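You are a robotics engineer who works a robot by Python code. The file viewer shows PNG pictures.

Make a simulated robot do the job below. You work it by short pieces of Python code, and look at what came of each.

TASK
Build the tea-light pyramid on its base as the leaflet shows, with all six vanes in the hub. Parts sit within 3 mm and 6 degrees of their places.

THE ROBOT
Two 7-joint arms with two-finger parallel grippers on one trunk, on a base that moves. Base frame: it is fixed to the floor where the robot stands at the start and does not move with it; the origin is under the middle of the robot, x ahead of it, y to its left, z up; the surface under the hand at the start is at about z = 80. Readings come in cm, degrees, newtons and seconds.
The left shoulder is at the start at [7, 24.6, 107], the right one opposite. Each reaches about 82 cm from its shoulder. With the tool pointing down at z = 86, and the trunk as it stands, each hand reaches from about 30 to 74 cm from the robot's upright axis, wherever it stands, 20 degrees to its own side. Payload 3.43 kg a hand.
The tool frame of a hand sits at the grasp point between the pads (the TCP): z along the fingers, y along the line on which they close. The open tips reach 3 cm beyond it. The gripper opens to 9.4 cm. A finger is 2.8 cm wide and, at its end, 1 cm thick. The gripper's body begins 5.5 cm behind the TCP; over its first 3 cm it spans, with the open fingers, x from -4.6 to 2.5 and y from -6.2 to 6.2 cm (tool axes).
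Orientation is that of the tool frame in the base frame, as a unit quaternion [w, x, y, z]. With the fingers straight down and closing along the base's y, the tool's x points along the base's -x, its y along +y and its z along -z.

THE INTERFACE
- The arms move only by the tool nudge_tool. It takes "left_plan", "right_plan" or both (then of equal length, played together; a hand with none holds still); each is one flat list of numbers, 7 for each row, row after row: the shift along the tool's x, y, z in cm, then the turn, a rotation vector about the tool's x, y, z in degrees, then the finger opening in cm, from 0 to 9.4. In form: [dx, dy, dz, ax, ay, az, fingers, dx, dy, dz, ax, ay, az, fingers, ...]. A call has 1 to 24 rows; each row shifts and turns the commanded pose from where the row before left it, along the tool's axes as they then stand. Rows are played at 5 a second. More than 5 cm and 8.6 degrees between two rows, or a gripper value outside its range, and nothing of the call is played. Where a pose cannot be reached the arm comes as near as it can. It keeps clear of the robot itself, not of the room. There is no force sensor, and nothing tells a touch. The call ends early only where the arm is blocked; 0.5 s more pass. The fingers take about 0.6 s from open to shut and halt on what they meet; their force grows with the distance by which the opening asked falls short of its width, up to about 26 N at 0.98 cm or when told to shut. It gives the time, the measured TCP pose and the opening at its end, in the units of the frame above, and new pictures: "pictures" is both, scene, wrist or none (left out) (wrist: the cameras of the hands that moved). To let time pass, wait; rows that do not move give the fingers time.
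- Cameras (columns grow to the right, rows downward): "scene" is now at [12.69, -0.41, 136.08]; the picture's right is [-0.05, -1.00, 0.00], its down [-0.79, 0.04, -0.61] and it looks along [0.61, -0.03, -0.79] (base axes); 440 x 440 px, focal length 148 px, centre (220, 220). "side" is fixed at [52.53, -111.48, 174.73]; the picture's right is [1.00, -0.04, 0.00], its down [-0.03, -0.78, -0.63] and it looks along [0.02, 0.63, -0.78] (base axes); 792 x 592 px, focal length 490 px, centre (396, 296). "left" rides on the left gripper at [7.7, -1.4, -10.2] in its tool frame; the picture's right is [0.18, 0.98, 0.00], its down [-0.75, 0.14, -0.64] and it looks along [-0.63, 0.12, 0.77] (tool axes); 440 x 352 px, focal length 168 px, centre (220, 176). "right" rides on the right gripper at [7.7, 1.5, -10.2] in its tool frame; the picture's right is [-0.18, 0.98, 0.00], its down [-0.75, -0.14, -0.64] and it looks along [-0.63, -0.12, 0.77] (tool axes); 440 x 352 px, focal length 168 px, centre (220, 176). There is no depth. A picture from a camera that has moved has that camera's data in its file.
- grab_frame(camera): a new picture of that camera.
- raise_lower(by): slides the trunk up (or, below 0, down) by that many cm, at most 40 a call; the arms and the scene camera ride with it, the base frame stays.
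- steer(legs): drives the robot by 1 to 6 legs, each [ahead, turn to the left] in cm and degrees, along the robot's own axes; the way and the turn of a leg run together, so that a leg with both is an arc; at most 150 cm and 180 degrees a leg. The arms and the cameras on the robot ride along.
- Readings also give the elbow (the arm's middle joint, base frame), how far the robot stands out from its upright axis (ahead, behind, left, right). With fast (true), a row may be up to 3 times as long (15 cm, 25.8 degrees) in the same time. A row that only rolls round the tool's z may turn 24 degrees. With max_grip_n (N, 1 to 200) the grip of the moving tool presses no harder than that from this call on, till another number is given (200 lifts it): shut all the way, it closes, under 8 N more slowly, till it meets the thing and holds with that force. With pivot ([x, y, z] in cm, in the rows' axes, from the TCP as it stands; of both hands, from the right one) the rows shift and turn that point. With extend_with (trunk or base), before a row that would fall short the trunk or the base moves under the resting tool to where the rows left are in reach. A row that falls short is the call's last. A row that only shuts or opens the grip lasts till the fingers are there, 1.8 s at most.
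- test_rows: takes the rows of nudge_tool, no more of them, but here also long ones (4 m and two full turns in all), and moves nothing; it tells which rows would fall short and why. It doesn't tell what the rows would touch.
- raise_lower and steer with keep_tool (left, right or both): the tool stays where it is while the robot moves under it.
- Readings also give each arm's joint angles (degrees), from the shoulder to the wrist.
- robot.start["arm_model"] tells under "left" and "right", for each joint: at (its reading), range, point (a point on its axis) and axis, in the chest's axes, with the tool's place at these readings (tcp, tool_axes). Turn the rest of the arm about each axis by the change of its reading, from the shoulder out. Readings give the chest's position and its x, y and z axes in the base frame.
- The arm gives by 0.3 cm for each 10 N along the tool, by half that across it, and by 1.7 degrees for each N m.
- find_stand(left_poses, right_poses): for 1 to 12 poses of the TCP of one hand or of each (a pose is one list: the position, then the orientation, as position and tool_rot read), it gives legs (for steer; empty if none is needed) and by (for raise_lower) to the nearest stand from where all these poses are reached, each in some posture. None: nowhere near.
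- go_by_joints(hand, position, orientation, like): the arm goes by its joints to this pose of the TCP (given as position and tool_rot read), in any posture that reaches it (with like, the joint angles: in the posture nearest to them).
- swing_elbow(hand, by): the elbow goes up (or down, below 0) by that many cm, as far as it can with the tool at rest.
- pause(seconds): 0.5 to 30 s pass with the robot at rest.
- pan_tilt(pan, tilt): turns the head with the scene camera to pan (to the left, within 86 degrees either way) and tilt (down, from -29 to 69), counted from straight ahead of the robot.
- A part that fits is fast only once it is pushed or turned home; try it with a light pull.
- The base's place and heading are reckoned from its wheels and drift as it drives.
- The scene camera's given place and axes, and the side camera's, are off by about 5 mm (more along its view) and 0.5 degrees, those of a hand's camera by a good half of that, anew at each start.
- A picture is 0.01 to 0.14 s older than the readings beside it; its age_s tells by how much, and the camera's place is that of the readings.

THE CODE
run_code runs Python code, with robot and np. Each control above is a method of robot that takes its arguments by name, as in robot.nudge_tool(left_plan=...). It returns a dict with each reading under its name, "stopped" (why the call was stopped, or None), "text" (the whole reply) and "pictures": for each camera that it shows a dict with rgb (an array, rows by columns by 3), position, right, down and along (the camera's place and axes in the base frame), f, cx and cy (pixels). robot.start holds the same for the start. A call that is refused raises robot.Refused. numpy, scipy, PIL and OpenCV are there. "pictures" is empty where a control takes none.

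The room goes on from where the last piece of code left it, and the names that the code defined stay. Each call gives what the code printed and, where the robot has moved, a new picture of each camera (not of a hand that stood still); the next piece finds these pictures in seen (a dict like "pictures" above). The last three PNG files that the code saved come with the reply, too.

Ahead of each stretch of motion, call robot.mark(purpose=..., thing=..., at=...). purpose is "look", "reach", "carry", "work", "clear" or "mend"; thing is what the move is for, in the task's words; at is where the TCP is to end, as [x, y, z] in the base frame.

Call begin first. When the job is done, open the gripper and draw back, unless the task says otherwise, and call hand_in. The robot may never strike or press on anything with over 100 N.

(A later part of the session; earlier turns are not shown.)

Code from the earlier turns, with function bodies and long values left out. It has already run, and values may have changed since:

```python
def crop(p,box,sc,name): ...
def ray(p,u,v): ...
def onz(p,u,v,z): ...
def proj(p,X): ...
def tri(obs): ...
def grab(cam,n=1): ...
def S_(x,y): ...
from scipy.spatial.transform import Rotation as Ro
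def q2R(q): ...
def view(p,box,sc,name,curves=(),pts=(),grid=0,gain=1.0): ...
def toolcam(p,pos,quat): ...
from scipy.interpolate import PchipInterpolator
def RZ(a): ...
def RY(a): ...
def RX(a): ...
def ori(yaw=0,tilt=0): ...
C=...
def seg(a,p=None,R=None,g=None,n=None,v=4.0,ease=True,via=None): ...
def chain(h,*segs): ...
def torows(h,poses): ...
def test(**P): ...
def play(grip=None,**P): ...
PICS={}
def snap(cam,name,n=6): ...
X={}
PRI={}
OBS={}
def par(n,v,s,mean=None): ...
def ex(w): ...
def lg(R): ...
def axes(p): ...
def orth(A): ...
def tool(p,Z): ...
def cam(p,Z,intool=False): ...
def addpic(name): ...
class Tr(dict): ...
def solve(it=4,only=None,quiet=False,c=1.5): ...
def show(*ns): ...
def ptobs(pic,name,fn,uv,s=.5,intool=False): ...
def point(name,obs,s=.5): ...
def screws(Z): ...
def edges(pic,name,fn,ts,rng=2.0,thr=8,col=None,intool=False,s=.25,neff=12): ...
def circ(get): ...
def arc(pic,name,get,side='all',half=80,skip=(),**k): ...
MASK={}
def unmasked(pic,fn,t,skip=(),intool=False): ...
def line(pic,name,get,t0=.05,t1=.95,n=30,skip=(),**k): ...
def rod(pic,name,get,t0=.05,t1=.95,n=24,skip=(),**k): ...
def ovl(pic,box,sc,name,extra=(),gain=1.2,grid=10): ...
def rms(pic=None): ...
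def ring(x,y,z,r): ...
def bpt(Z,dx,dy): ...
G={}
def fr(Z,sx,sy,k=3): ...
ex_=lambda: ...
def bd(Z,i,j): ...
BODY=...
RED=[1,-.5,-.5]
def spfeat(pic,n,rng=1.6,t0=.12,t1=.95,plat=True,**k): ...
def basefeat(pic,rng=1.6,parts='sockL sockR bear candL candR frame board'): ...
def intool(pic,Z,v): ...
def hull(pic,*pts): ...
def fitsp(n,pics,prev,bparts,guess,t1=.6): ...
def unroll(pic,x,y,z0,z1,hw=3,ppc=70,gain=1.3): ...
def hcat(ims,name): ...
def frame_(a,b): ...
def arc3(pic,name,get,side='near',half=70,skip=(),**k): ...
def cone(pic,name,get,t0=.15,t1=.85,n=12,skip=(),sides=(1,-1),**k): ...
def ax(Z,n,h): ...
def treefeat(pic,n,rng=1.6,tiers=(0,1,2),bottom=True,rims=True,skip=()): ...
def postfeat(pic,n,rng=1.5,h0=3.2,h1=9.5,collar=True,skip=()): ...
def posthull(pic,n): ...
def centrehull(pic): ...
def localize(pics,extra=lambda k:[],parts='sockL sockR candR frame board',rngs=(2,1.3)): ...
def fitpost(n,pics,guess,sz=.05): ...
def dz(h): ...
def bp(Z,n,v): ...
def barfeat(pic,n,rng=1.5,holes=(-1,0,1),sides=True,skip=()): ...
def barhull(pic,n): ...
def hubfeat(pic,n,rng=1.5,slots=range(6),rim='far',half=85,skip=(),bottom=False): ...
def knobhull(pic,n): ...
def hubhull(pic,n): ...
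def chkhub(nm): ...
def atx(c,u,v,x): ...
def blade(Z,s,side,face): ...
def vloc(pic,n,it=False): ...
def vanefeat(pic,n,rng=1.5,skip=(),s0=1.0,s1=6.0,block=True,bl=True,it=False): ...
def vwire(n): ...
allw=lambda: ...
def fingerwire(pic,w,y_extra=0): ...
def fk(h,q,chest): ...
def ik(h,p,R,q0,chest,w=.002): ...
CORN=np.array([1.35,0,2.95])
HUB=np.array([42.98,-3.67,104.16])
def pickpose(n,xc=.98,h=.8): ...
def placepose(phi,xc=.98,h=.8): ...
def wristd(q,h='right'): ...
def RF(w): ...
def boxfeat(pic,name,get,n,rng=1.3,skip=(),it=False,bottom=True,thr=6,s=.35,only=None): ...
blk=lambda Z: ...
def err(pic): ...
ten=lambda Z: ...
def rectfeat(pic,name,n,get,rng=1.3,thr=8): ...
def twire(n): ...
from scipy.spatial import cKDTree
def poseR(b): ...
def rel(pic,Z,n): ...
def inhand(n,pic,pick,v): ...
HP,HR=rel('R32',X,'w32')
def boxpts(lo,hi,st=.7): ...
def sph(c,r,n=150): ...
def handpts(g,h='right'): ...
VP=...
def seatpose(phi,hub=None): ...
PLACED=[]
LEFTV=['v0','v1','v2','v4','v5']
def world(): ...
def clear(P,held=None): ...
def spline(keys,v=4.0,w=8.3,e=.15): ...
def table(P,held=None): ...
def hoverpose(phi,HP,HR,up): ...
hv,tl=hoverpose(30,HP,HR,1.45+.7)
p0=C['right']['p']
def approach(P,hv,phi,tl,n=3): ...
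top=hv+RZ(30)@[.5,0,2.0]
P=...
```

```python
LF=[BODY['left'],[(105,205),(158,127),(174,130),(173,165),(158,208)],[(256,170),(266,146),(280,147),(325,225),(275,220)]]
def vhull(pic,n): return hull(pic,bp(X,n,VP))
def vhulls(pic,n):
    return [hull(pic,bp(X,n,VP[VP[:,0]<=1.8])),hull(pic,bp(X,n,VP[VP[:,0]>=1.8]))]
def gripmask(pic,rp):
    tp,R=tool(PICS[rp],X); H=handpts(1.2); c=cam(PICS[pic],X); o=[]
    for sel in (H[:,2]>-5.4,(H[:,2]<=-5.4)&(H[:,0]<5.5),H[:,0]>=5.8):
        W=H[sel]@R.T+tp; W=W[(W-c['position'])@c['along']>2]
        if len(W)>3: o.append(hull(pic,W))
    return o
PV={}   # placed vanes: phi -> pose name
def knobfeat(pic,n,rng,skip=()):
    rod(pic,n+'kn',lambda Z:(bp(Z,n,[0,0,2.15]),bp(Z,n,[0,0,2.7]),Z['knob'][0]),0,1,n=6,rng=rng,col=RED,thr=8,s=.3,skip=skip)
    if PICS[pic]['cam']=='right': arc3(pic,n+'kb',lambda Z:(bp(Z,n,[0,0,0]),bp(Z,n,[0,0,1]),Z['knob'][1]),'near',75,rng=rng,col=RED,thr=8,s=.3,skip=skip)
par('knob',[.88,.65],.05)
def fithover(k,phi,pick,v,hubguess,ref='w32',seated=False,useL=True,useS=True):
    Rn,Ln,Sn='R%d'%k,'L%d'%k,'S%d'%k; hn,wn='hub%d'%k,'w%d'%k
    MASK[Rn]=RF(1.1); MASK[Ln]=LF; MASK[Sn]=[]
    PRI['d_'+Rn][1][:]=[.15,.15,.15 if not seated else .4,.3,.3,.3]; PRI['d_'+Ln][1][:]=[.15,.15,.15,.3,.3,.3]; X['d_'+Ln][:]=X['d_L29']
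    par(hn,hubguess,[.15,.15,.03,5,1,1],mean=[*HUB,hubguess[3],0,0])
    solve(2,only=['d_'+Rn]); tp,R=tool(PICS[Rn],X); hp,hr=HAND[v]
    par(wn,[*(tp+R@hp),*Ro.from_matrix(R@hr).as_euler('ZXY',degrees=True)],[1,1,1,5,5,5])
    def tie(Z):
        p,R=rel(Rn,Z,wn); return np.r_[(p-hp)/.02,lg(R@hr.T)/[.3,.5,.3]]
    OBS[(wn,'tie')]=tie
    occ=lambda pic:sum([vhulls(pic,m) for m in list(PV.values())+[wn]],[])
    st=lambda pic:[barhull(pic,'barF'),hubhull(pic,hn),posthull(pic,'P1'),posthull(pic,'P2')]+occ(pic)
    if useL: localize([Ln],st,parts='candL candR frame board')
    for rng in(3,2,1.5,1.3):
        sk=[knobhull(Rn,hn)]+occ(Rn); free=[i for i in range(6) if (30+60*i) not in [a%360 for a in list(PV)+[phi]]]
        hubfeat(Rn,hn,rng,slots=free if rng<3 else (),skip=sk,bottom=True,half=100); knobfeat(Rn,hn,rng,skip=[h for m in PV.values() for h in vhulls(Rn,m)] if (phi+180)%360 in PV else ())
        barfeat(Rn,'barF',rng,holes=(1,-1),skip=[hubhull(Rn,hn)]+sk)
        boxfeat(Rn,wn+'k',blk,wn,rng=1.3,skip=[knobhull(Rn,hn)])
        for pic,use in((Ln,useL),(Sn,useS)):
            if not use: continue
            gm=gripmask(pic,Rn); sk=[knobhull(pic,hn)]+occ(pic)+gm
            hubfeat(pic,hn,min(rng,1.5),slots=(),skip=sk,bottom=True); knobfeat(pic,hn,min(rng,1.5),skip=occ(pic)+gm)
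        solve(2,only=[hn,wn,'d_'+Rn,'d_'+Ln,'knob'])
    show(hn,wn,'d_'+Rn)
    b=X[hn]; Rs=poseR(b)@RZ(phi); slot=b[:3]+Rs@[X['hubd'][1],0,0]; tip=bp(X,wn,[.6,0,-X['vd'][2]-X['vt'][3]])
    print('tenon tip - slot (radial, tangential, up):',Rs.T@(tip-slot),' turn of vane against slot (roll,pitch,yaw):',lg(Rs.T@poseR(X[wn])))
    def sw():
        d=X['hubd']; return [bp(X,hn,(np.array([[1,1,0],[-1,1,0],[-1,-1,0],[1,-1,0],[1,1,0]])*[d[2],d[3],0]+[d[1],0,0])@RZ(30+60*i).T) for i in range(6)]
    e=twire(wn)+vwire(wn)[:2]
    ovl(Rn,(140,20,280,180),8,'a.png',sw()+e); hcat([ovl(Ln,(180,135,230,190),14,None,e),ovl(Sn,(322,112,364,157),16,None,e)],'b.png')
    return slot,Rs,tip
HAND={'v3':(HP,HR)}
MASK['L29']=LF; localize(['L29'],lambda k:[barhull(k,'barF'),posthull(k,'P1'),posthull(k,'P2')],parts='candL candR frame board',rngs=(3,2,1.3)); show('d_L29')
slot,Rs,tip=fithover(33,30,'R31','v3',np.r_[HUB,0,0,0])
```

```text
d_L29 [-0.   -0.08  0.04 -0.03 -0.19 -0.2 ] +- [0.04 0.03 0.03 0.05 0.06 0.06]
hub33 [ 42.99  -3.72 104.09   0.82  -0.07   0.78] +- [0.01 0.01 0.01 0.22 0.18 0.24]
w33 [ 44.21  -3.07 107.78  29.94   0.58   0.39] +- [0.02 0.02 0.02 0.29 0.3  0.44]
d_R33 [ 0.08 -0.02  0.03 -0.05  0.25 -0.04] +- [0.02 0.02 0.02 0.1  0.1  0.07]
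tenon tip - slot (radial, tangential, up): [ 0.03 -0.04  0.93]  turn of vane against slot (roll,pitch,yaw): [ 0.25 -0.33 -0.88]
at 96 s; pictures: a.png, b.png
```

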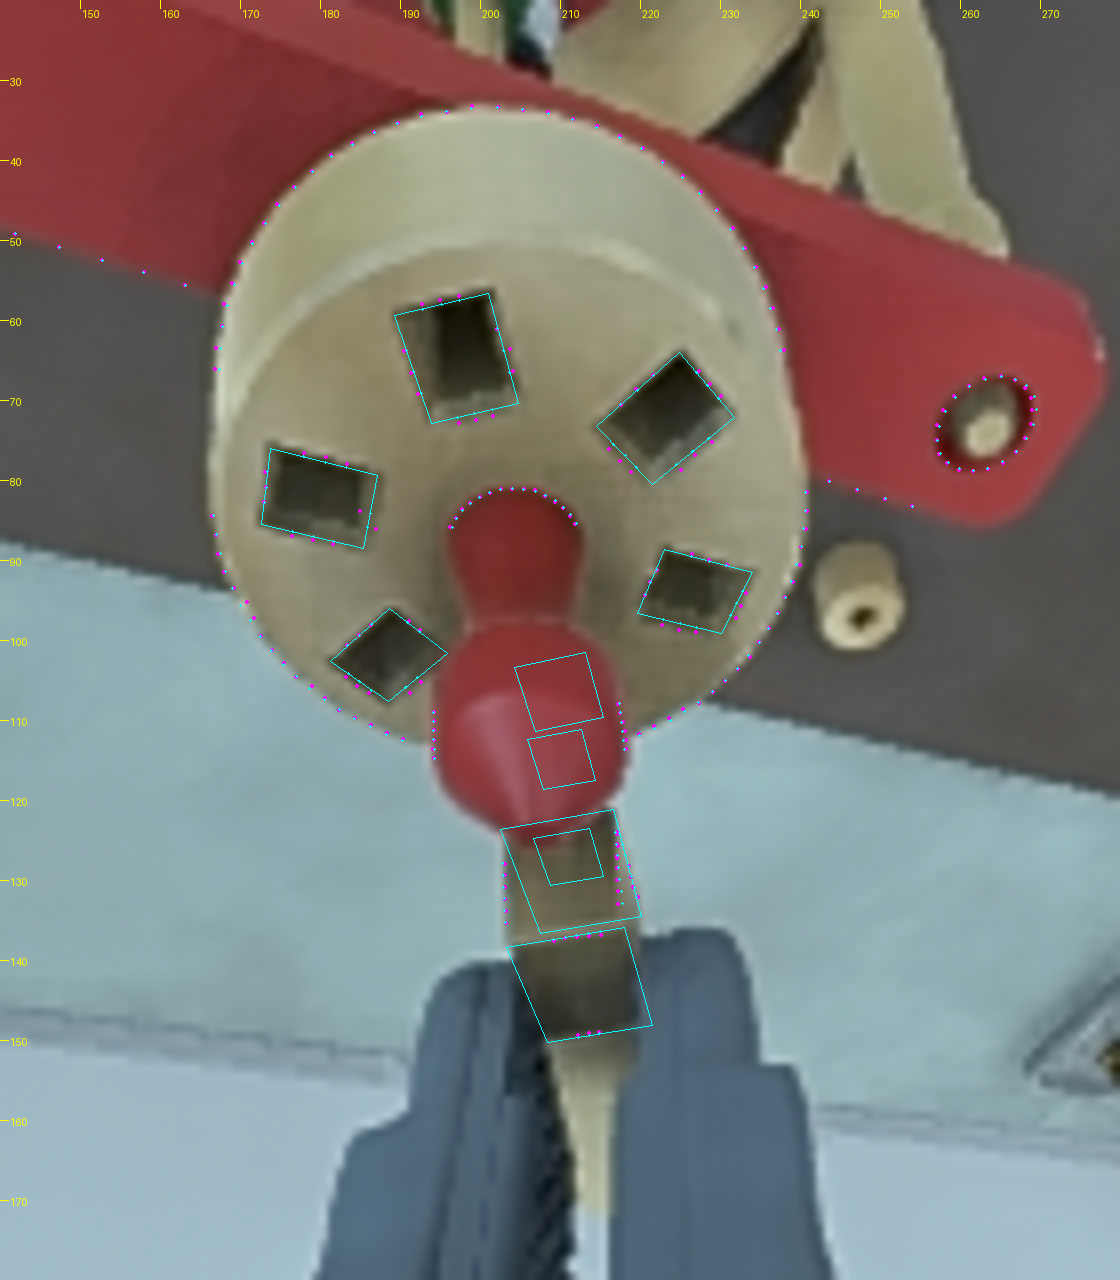

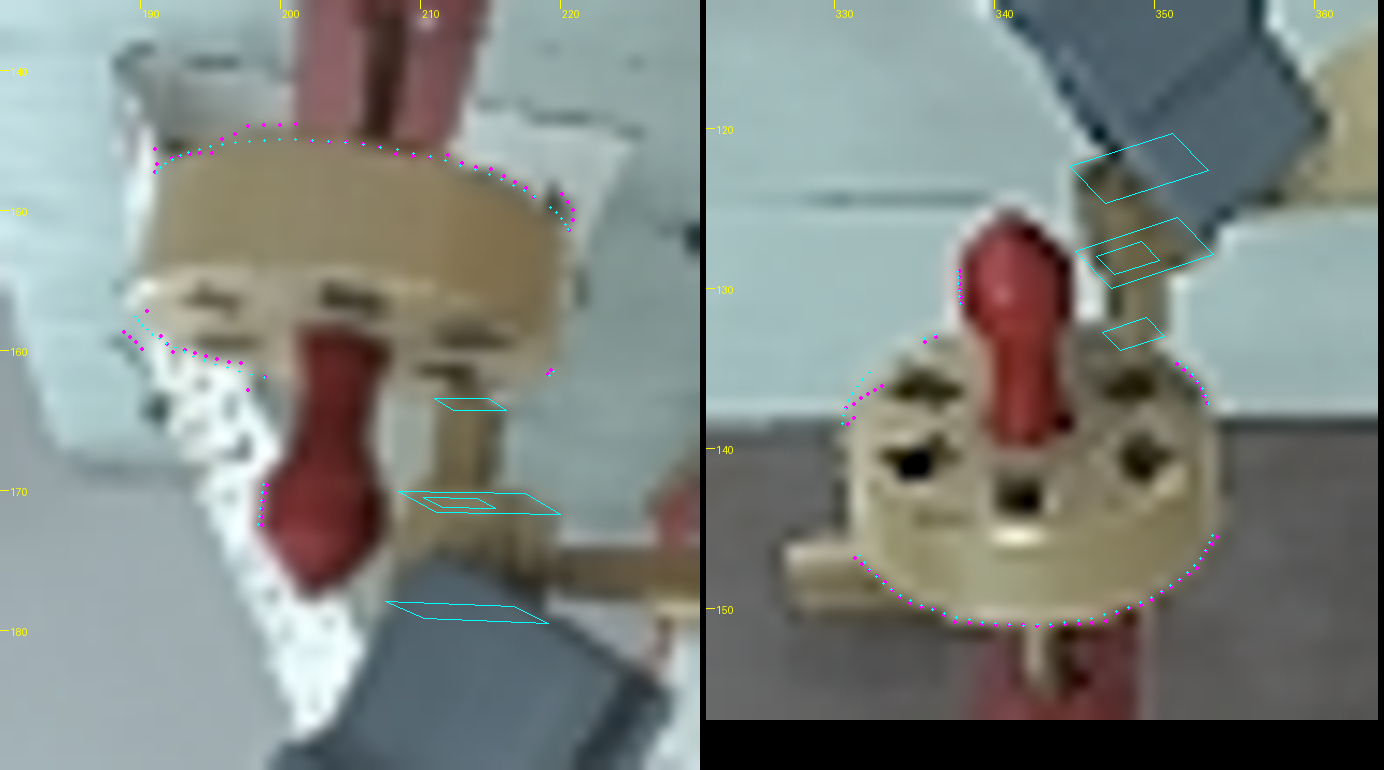

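```python
def insert(k,slot,Rs,tip,first=.5,over=.08,rad=0.):
    wn='w%d'%k; d=Rs.T@(tip-slot); turn=lg(Rs.T@poseR(X[wn])); turn=np.clip(turn,-6,6)*[.6,.6,.9]
    dR=Rs@ex(-turn)@Rs.T; c=C['right']; R1=dR@c['R']; base=tip+dR@(c['p']-tip)-Rs@[d[0]-rad,d[1],0]; dn=-Rs[:,2]
    r=play(right=chain('right',dict(p=base+dn*max(d[2]-.55,.1),R=R1,n=2,ease=False),dict(p=base+dn*(d[2]+first),n=4,ease=False)))
    e=dz('right'); print('after entry',e)
    full=base+dn*(d[2]+X['vt'][3])
    if e[2]<.25:
        robot.mark(purpose="work",thing="vane",at=list(full))
        r=play(right=chain('right',dict(p=full+dn*over,n=4,ease=False))); print('seated',dz('right'))
    return full
full=insert(33,slot,Rs,tip,rad=.02)
def look(k):
    snap('right','R%d'%k,10); snap('left','L%d'%k,8); snap('side','S%d'%k,8)
    for c in 'RLS': addpic(c+str(k))
look(34)
slot,Rs,tip=fithover(34,30,'R31','v3',X['hub33'],seated=True)
```

```text
right cmd [ 44.87  -2.49 108.79] read-cmd [ 0.01 -0.02 -0.04] rot err [-0.18  0.11  0.14] w 1.09 q [122.1, 30.6, 60.9, 122.7, -81.1, -61.2, 80.2] elbow [30.34, -37.17, 138.27] chest [-0.06, 0.14, 125.41] t 98.0
after entry [0.06 0.03 0.07]
right cmd [ 44.86  -2.5  107.88] read-cmd [0.02 0.03 0.26] rot err [-0.18  0.11  0.14] w 1.09 q [120.3, 30.9, 61.1, 122.7, -83.0, -61.4, 80.9] elbow [30.29, -37.53, 137.53] chest [-0.05, 0.01, 125.54] t 99.2
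seated [ 0.08 -0.04  0.23]
hub34 [ 43.05  -3.74 104.07   1.48  -0.28   2.18] +- [0.01 0.01 0.01 0.24 0.19 0.22]
w34 [ 44.13  -3.07 105.65  30.98   0.19   0.34] +- [0.02 0.02 0.02 0.31 0.31 0.51]
d_R34 [ 0.08 -0.06  0.25 -0.38  0.19  0.16] +- [0.02 0.02 0.01 0.1  0.11 0.07]
tenon tip - slot (radial, tangential, up): [-0.02 -0.01 -1.14]  turn of vane against slot (roll,pitch,yaw): [-0.65 -1.69 -0.5 ]
at 99 s; pictures: scene, right, side, a.png, b.png
```

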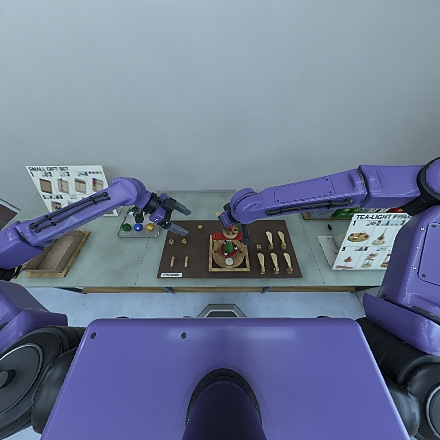

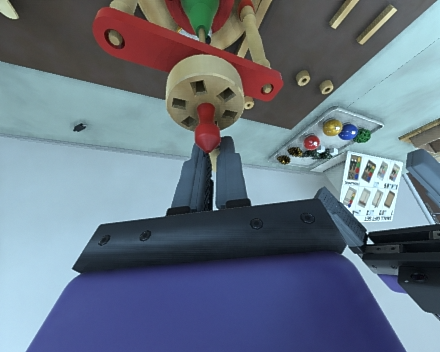

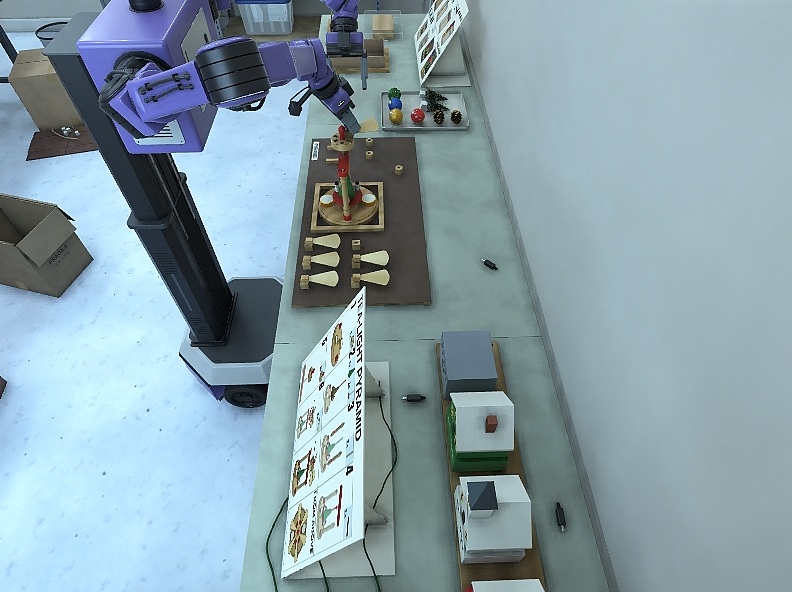

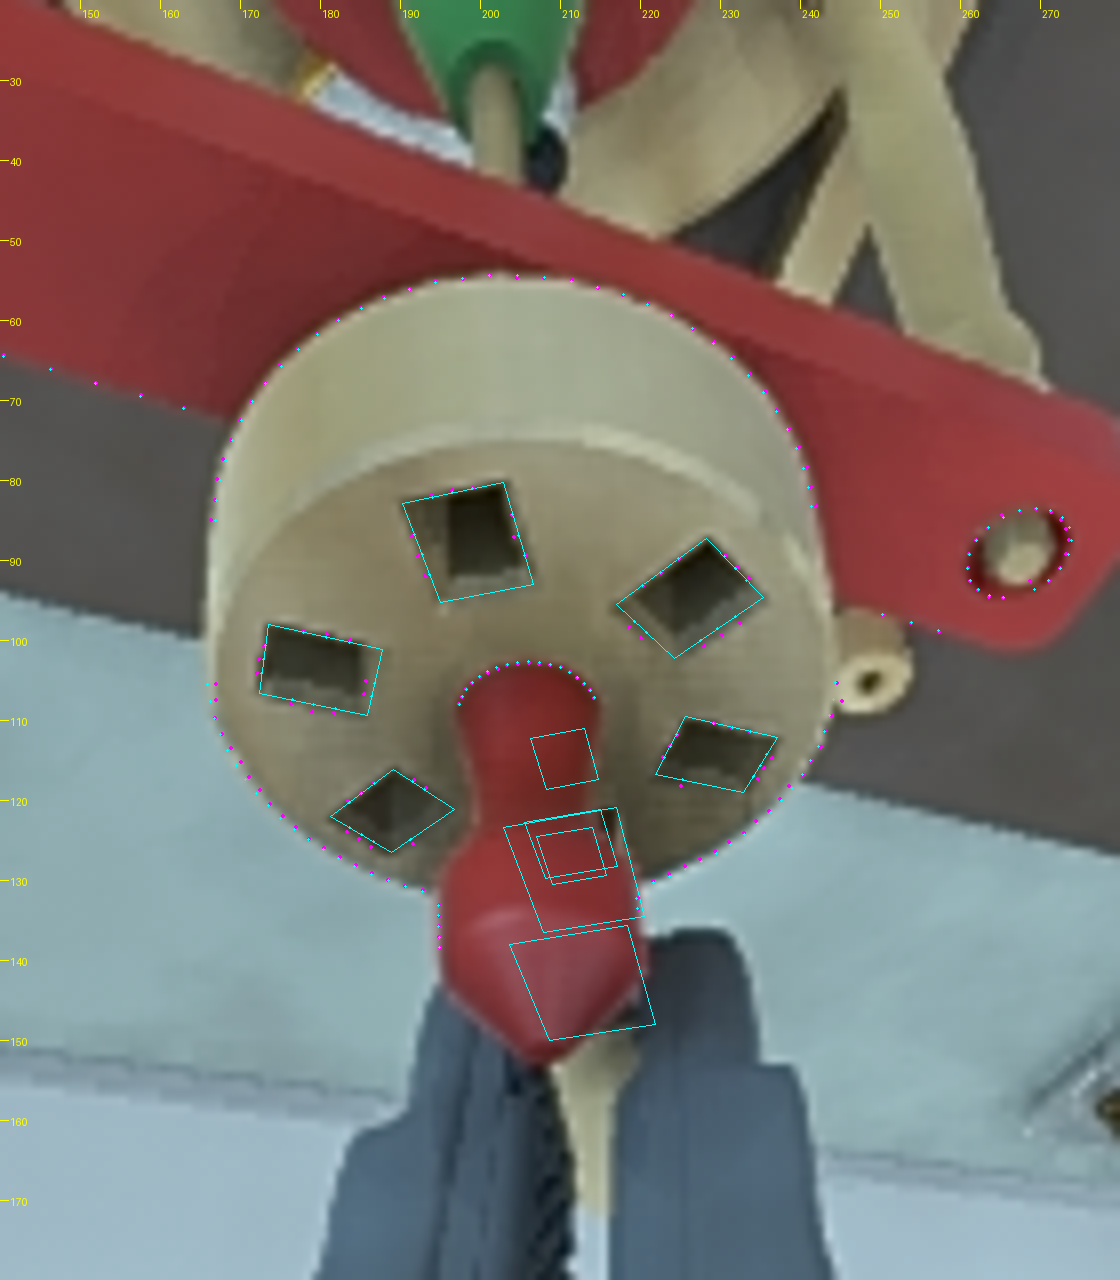

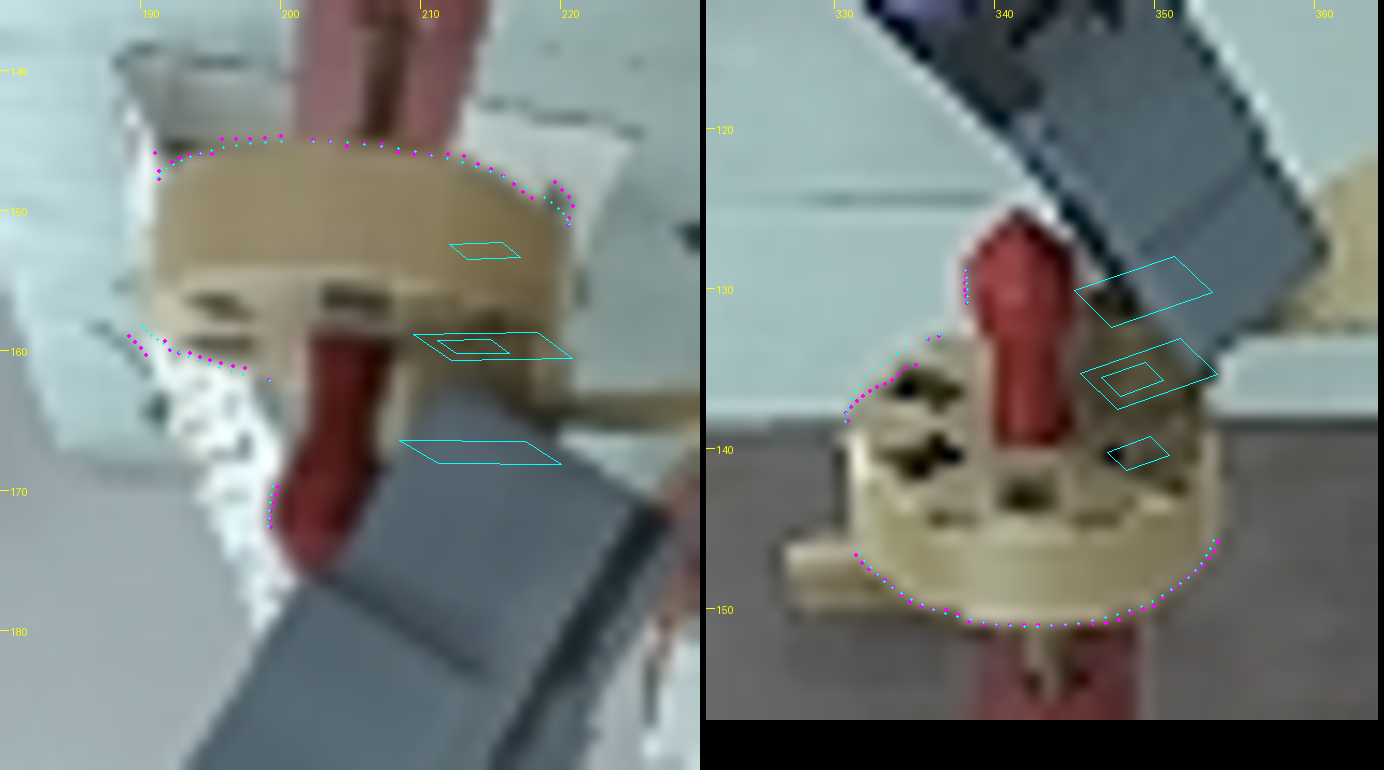

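```python
import inspect
print(CORN, X['v0'],X['v1'],X['v2'],X['v3'],X['v4'],X['v5'],X['vd'],X['vt'],X['vb'],X['hubd'],X['knob'])
for n in LEFTV: print(n,pickpose(n)[0])
PLACED.append(30); PV[30]='w34'
pp,Rp=pickpose('v0'); c=C['right']
print(np.degrees(np.arctan2(c['R'][0,1]*-1,c['R'][1,1])))
p0=c['p']+[0,0,.22]
keys=[[*p0,31,27,2.2],[*(p0+RZ(30)@[.25,0,2.5]),31,27,2.2],[45.2,-5.5,112.3,25,26,2.4],[44.5,-14,110.5,12,25,2.7],[39.5,-19.2,99,3,24,3.0],[*(pp+[.8,0,5.2]),X['v0'][3],24,2.6],[*(pp+[0,0,2.8]),X['v0'][3],24,2.2]]
P=spline(keys); table(P)
```

```text
[1.35 0.   2.95] [ 32.44 -19.71  84.96   0.01   0.98   1.62] [ 32.5  -26.21  84.98  -0.08   0.34   2.16] [ 32.48 -32.73  84.97   0.03   0.43   1.94] [ 45.03 -19.71  84.99   0.27  -0.18   1.67] [ 45.02 -26.2   84.99   0.38  -0.09   1.15] [ 45.01 -32.72  84.99   0.05   0.27   1.87] [1.8  0.59 1.45] [0.21 1.   0.3  1.33] [-0.67 26.89  0.59  0.23  0.21] [2.87 1.92 0.48 0.4  1.72] [0.87 0.65]
v0 [ 33.42 -19.71  87.37]
v1 [ 33.49 -26.21  87.39]
v2 [ 33.46 -32.73  87.38]
v4 [ 46.  -26.2  87.4]
v5 [ 46.   -32.72  87.4 ]
30.792111326056524
[[ 44.9  -2.4 109.1  31.   35.3   0.4  99. ]
 [ 45.1  -3.2 111.6  29.4  35.4   1.4  99. ]
 [ 45.2  -6.  112.3  24.1  34.4   1.7  99. ]
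 [ 45.1  -9.2 111.9  19.2  33.1   2.2  99. ]
 [ 44.8 -12.3 111.2  14.6  31.8   4.3  99. ]
 [ 44.1 -15.1 109.5  10.2  30.4   5.6  99. ]
 [ 43.  -17.  106.5   7.4  29.    4.4  99. ]
 [ 41.6 -18.2 103.2   5.3  27.9   3.6  99. ]
 [ 39.9 -19.1  99.8   3.4  27.    3.5  99. ]
 [ 37.7 -19.5  96.7   1.6  26.1   4.3  99. ]
 [ 35.  -19.7  93.9   0.2  25.3   5.7  99. ]
 [ 33.7 -19.7  91.1   0.   25.9   3.   99. ]
 [ 33.4 -19.7  90.2   0.   26.4   2.   99. ]]
at 99 s; pictures: none, as the robot has not moved
```

```python
y0=X['v0'][3]
keys=[[*p0,30.8,27,2.2],[*(p0+RZ(30)@[.25,0,2.5]),30.8,27,2.2],[45.2,-5.5,112.3,25,26,2.2],[44.5,-14,110.5,12,25,2.4],[40.8,-19.2,99,3,24,2.6],[*(pp+[2.3,0,5.0]),y0,24,2.4],[*(pp+[0,0,2.8]),y0,24,2.2]]
P=spline(keys); table(P)
P0=[dict(p=p0,R=c['R'],g=0.),dict(p=p0,R=c['R'],g=2.2)]
test(right=P0+P)
```

```text
[[ 44.9  -2.4 109.1  30.8  35.3   0.4  99. ]
 [ 45.1  -3.2 111.6  29.2  35.3   1.4  99. ]
 [ 45.2  -6.1 112.3  24.   34.4   1.7  99. ]
 [ 45.   -9.3 111.9  19.1  33.    2.4  99. ]
 [ 44.7 -12.5 111.1  14.4  31.7   4.5  99. ]
 [ 44.2 -15.2 109.4  10.   30.4   5.8  99. ]
 [ 43.3 -17.1 106.3   7.2  29.3   4.4  99. ]
 [ 42.3 -18.3 102.8   5.1  28.6   3.7  99. ]
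 [ 40.9 -19.2  99.3   3.2  28.1   3.7  99. ]
 [ 38.9 -19.5  96.    1.3  27.5   4.3  99. ]
 [ 36.3 -19.7  93.    0.1  26.8   4.8  99. ]
 [ 34.2 -19.7  90.9   0.   26.5   2.7  99. ]
 [ 33.4 -19.7  90.2   0.   26.4   2.   99. ]]
every row is in reach
at 99 s; pictures: scene, side
```

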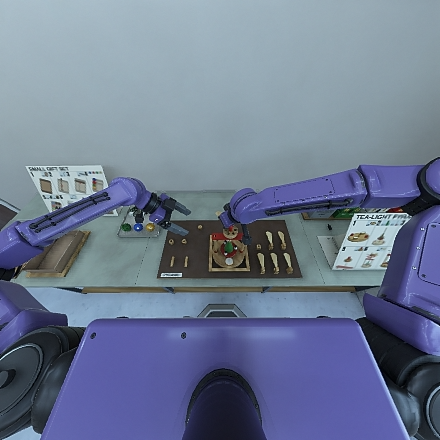

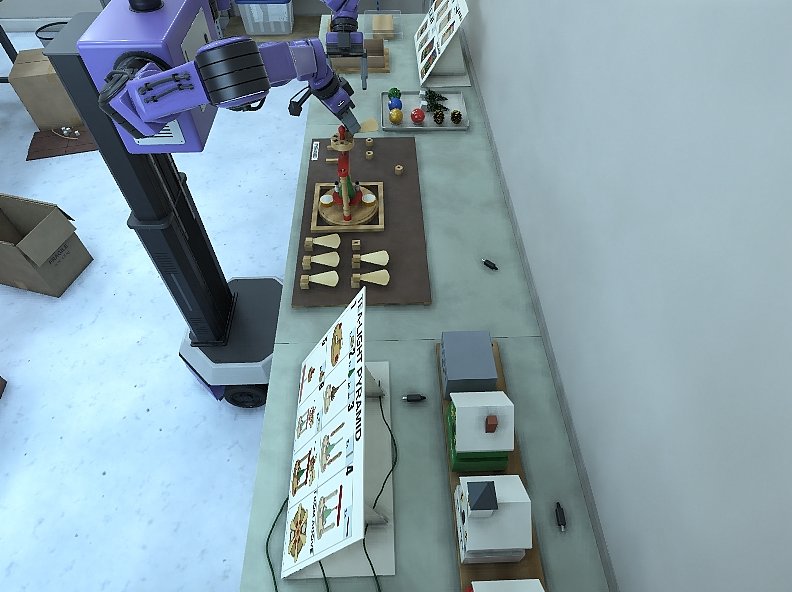

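```python
robot.mark(purpose="clear",thing="vane",at=[float(x) for x in P[1]['p']])
r=play(right=P0+P[:2])
robot.mark(purpose="reach",thing="vane",at=[float(x) for x in pp])
r=play(right=P[2:])
look(35)
hcat([view(PICS['L35'],(160,110,260,210),7,None,grid=10),view(PICS['S35'],(315,105,395,185),8.75,None,grid=10)],'b.png')
```

```text
right cmd [ 45.15  -3.19 111.59] read-cmd [-0.01 -0.08  0.13] rot err [ 0.15 -0.28  0.07] w 2.21 q [125.2, 32.9, 62.4, 123.0, -76.1, -63.4, 78.9] elbow [28.79, -38.25, 139.24] chest [-0.06, -0.02, 125.53] t 100.7
right cmd [ 33.42 -19.71  90.17] read-cmd [0.05 0.04 0.13] rot err [ 0.09 -0.13  0.12] w 2.2 q [102.2, 54.2, 34.1, 141.9, -132.2, -73.5, 128.9] elbow [25.39, -47.44, 126.98] chest [-0.03, 0.0, 125.49] t 103.3
at 103 s; pictures: scene, right, side, b.png
```

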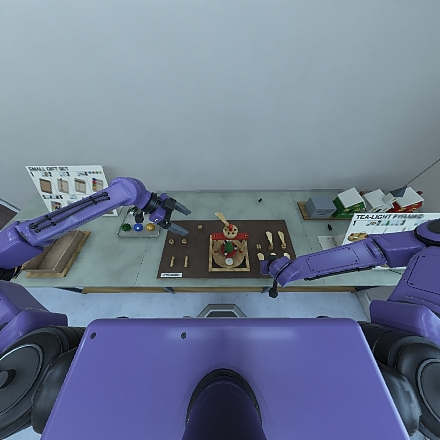

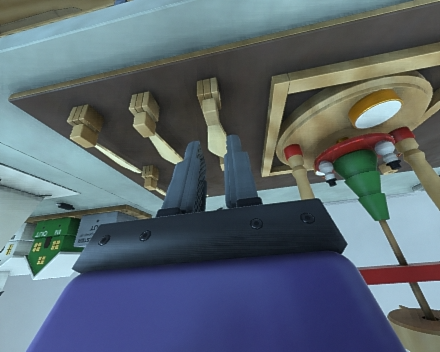

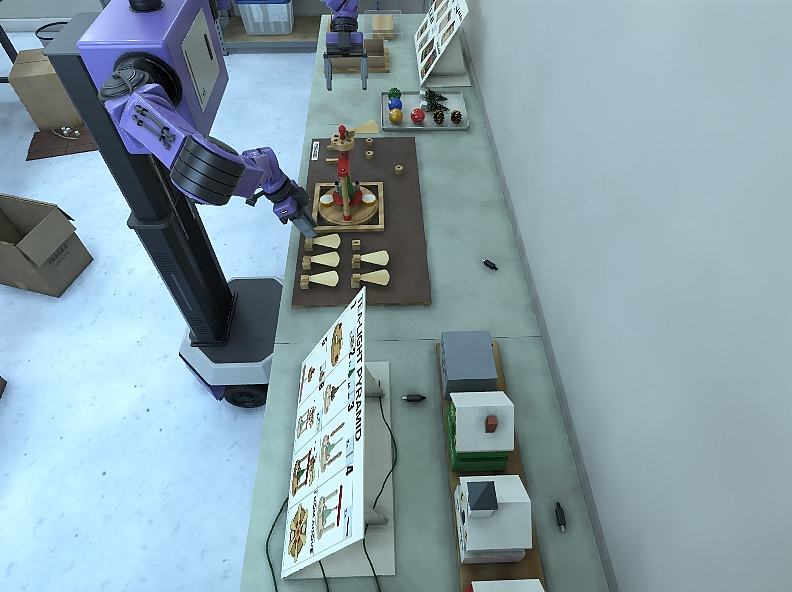

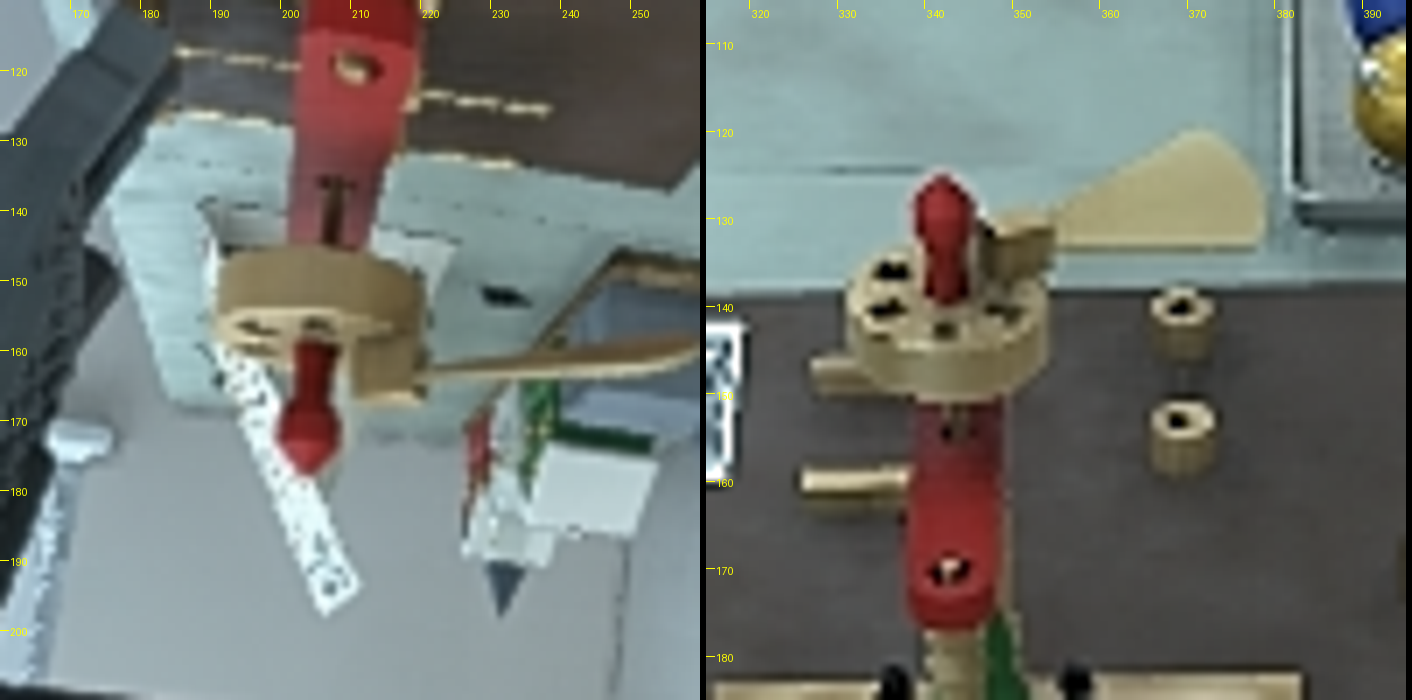

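```python
def prepick(pic,v,w=2.2):
    MASK[pic]=RF(w); PRI['d_'+pic][1][:]=[.15,.15,.15,.4,.4,.4]
    solve(2,only=['d_'+pic])
    for rng in (2,1.3):
        sv=MASK[pic]; MASK[pic]=sv+centrehull(pic); basefeat(pic,rng,'candR frame board'); MASK[pic]=sv
        for n in LEFTV:
            if n==v or abs(X[n][0]-X[v][0])<3:
                boxfeat(pic,n+'k',blk,n,rng=rng,bottom=False)
        solve(2,only=['d_'+pic])
    solve(2,only=['d_'+pic,v])
    show('d_'+pic,v); e,R=err(pic); print('corner error',e,lg(R))
    return e,R
e,Re=prepick('R35','v0')
ovl('R35',(110,50,290,190),7,'a.png',vwire('v0'))
```

```text
d_R35 [ 0.1   0.02 -0.   -0.21 -0.06 -0.04] +- [0.01 0.01 0.01 0.02 0.04 0.03]
v0 [ 32.44 -19.71  84.97   0.01   1.11   1.71] +- [0.01 0.01 0.02 0.07 0.15 0.21]
corner error [ 0.1  -0.02 -0.02] [ 0.02 -0.16  0.08]
at 103 s; pictures: a.png
```

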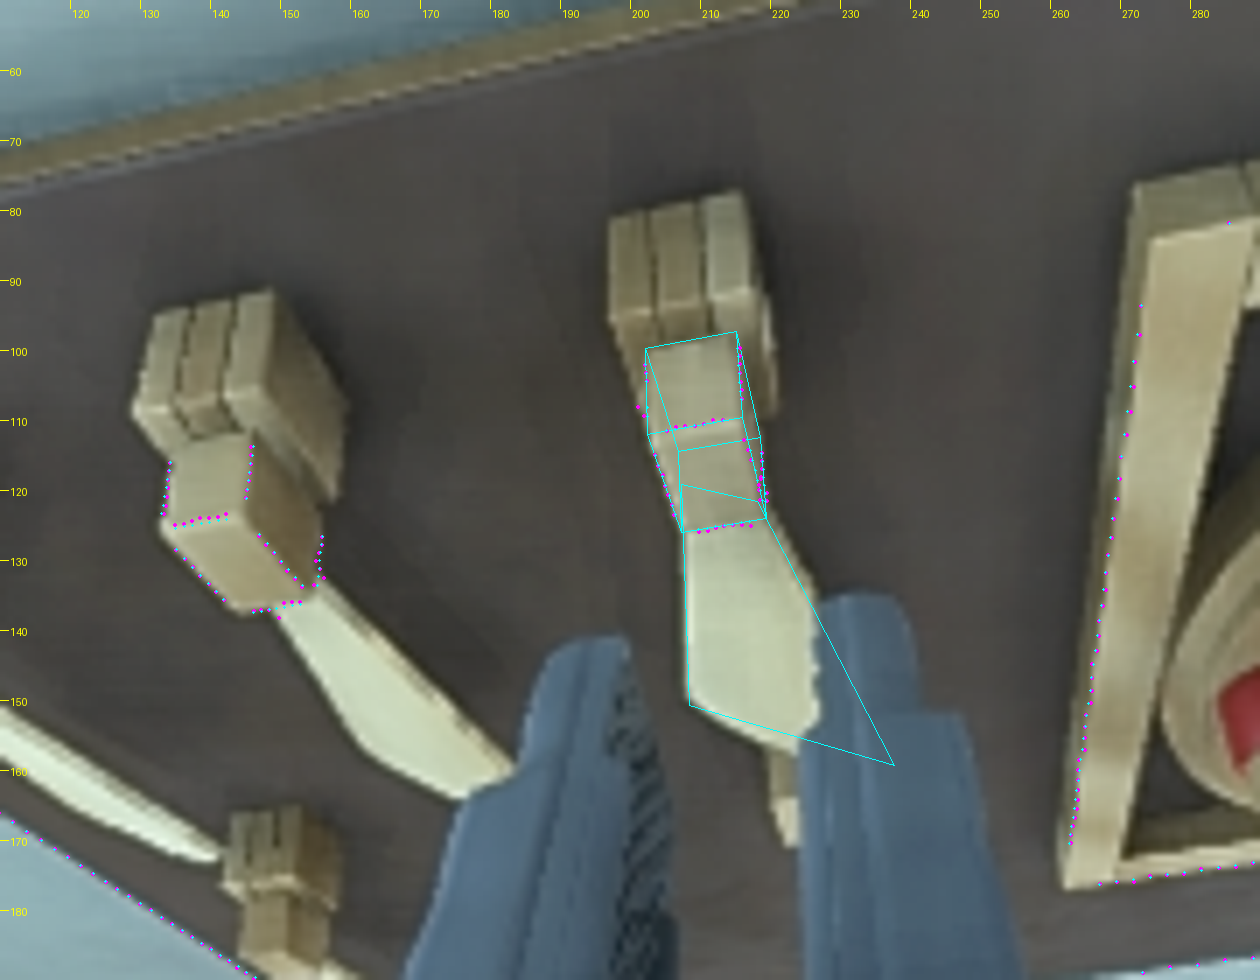

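```python
def dopick(v,e,k,g0=2.2):
    pp,Rp=pickpose(v); pp=pp-e
    robot.mark(purpose="reach",thing="vane",at=[float(x) for x in pp])
    P=chain('right',dict(p=pp,R=Rp,g=g0,n=3))
    r=play(grip=18,right=P+[dict(P[-1],g=0.)])
    print('dz',dz('right'))
    pic='R%d'%k; snap('right',pic,10); addpic(pic)
    MASK[pic]=RF(1.1); PRI['d_'+pic][1][:]=[.15,.15,.15,.4,.4,.4]
    solve(2,only=['d_'+pic])
    for rng in (2,1.3):
        sv=MASK[pic]; MASK[pic]=sv+centrehull(pic); basefeat(pic,rng,'candR frame board'); MASK[pic]=sv
        for n in LEFTV:
            if n!=v and abs(X[n][0]-X[v][0])<3: boxfeat(pic,n+'k',blk,n,rng=rng,bottom=False)
        solve(2,only=['d_'+pic])
    n='g%d'%k; par(n,X[v].copy(),[.1,.1,.04,2,2,2])
    for rng in (1.6,1.3):
        boxfeat(pic,n+'k',blk,n,rng=rng,bottom=False); solve(2,only=[n])
    show('d_'+pic,v,n); print('corner err',err(pic)[0]); print('rel stand',rel(pic,X,v)[0],'rel seen',rel(pic,X,n)[0])
    ovl(pic,(150,60,270,170),9,'a.png',vwire(n))
    return pic,n
pic,n=dopick('v0',e,36)
```

```text
right cmd [ 33.32 -19.69  87.4 ] read-cmd [ 0.12 -0.13 -0.  ] rot err [ 0.09 -0.13  0.12] w 1.11 q [96.9, 51.5, 34.3, 137.9, -136.8, -72.1, 131.6] elbow [26.35, -46.31, 125.42] chest [-0.03, -0.01, 125.49] t 105.2
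dz [ 0.06 -0.06  0.04]
d_R36 [ 0.16  0.01 -0.01 -0.24  0.04 -0.06] +- [0.01 0.01 0.01 0.03 0.05 0.04]
v0 [ 32.44 -19.71  84.97   0.01   1.11   1.71] +- [0.01 0.01 0.02 0.07 0.15 0.21]
g36 [ 32.61 -19.79  84.99   0.9    3.56   3.34] +- [0.04 0.02 0.03 1.72 1.22 0.77]
corner err [ 0.16 -0.03 -0.03]
rel stand [1.93 0.01 1.77] rel seen [ 1.77 -0.07  1.82]
at 105 s; pictures: scene, right, side, a.png
```

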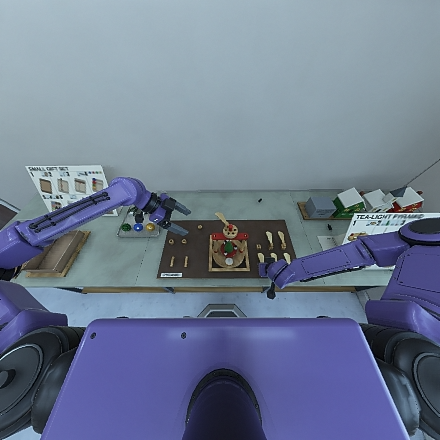

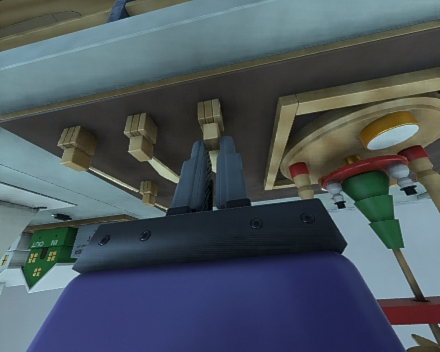

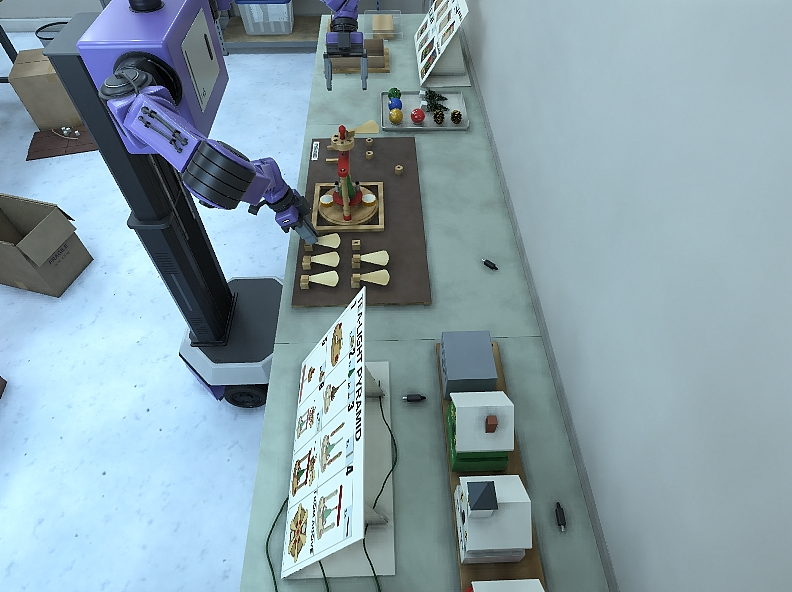

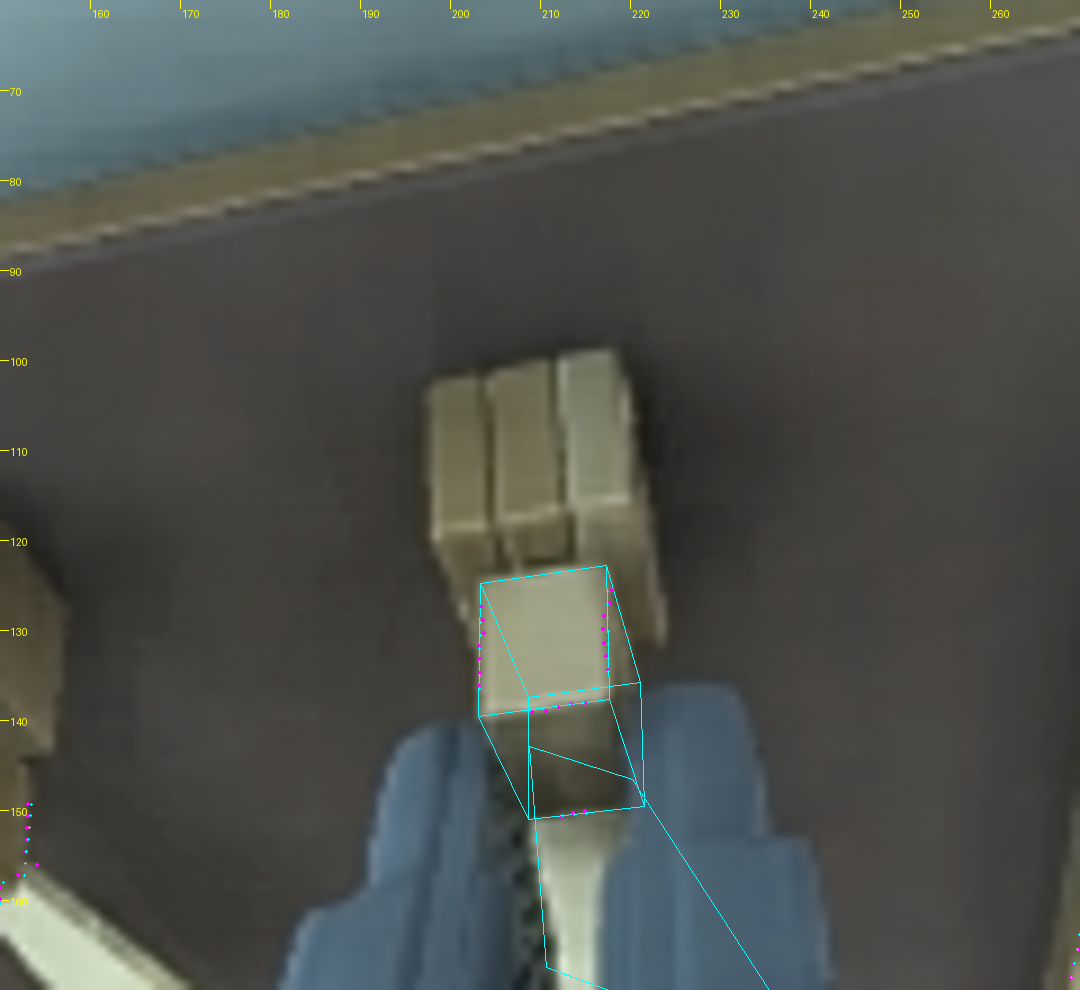

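```python
print([k for k in PICS if k[0]=='R'][-8:], [k for k in X if k[0] in 'wg'])
t=inhand(n,pic,pic,'v0')
for rng in (1.6,1.3):
    boxfeat(pic,n+'k',blk,n,rng=rng,bottom=True); solve(2,only=[n])
show(n); HP,HR=rel(pic,X,n); print(HP,t,np.degrees(np.arctan2(HR[2,0],-HR[0,0])),HAND['v3'][0],lg(HR@HAND['v3'][1].T))
hcat([view(PICS[k],(185,105,245,165),8,None,grid=10) for k in ('R32','R33','R36')],'a.png')
def hubLS(k,guess,placed):
    Ln,Sn,hn='L%d'%k,'S%d'%k,'hub%d'%k
    MASK[Ln]=LF; MASK[Sn]=[]; PRI['d_'+Ln][1][:]=[.15,.15,.15,.3,.3,.3]; X['d_'+Ln][:]=X['d_L34']
    par(hn,guess,[.15,.15,.03,8,2,2],mean=[*HUB,guess[3],0,0])
    names=[]
    for phi in placed:
        m='p%d_%d'%(k,phi); p,R=seatpose(phi,hn); par(m,[*(p+[0,0,.2]),*Ro.from_matrix(R).as_euler('ZXY',degrees=True)],[1,1,1,8,8,8]); names.append(m)
        def tie(Z,m=m,phi=phi):
            b=Z[hn]; Rh=poseR(b)@RZ(phi); q=Rh.T@(Z[m][:3]-b[:3])-[Z['hubd'][1]-.6,0,Z['vd'][2]+.2]
            return np.r_[q/[.08,.06,.3],(lg(Rh.T@poseR(Z[m]))-[0,1.5,0])/[2,2,2]]
        OBS[(m,'tie')]=tie
    occ=lambda pic,but=None:sum([vhulls(pic,m) for m in names if m!=but],[])
    st=lambda pic:[barhull(pic,'barF'),hubhull(pic,hn),posthull(pic,'P1'),posthull(pic,'P2')]+occ(pic)
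    localize([Ln],st,parts='candL candR frame board')
    for rng in (3,2,1.5,1.3):
        for pic in (Ln,Sn):
            sk=[knobhull(pic,hn)]+occ(pic)
            hubfeat(pic,hn,min(rng,1.5),slots=(),skip=sk,bottom=True); knobfeat(pic,hn,min(rng,1.5),skip=occ(pic))
            for m in names: vanefeat(pic,m,rng,skip=[knobhull(pic,hn)]+occ(pic,m),block=rng<2)
        solve(2,only=[hn]+names)
    show(hn,*names)
    for m,phi in zip(names,placed):
        b=X[hn]; Rh=poseR(b)@RZ(phi); print(phi,'in hub',Rh.T@(X[m][:3]-b[:3]),lg(Rh.T@poseR(X[m])))
    e=sum([vwire(m) for m in names],[])
    hcat([ovl(Ln,(150,125,270,205),6.5,None,e),ovl(Sn,(302,105,387,175),7.4,None,e)],'b.png')
    return names
nm=hubLS(35,X['hub34'].copy(),[30])
```

```text
['R29', 'R30', 'R31', 'R32', 'R33', 'R34', 'R35', 'R36'] ['w31', 'w32', 'w33', 'w34', 'g36']
g36 [ 32.5  -19.73  85.02   0.14   0.21   2.01] +- [0.02 0.01 0.02 0.28 0.28 0.53]
[ 1.86 -0.    1.75] 25.767834909734745 26.068129747644292 [1.93 0.01 1.78] [ 0.11 -0.75 -0.24]
hub35 [ 43.26  -3.82 104.08   0.74  -3.77  -1.17] +- [0.02 0.03 0.02 1.63 0.55 0.44]
p35_30 [ 44.42  -2.99 105.61  30.28  -7.31   2.37] +- [0.03 0.03 0.02 0.41 0.41 0.2 ]
30 in hub [1.39 0.02 1.56] [-3.45  1.55 -0.62]
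at 105 s; pictures: a.png, b.png
```

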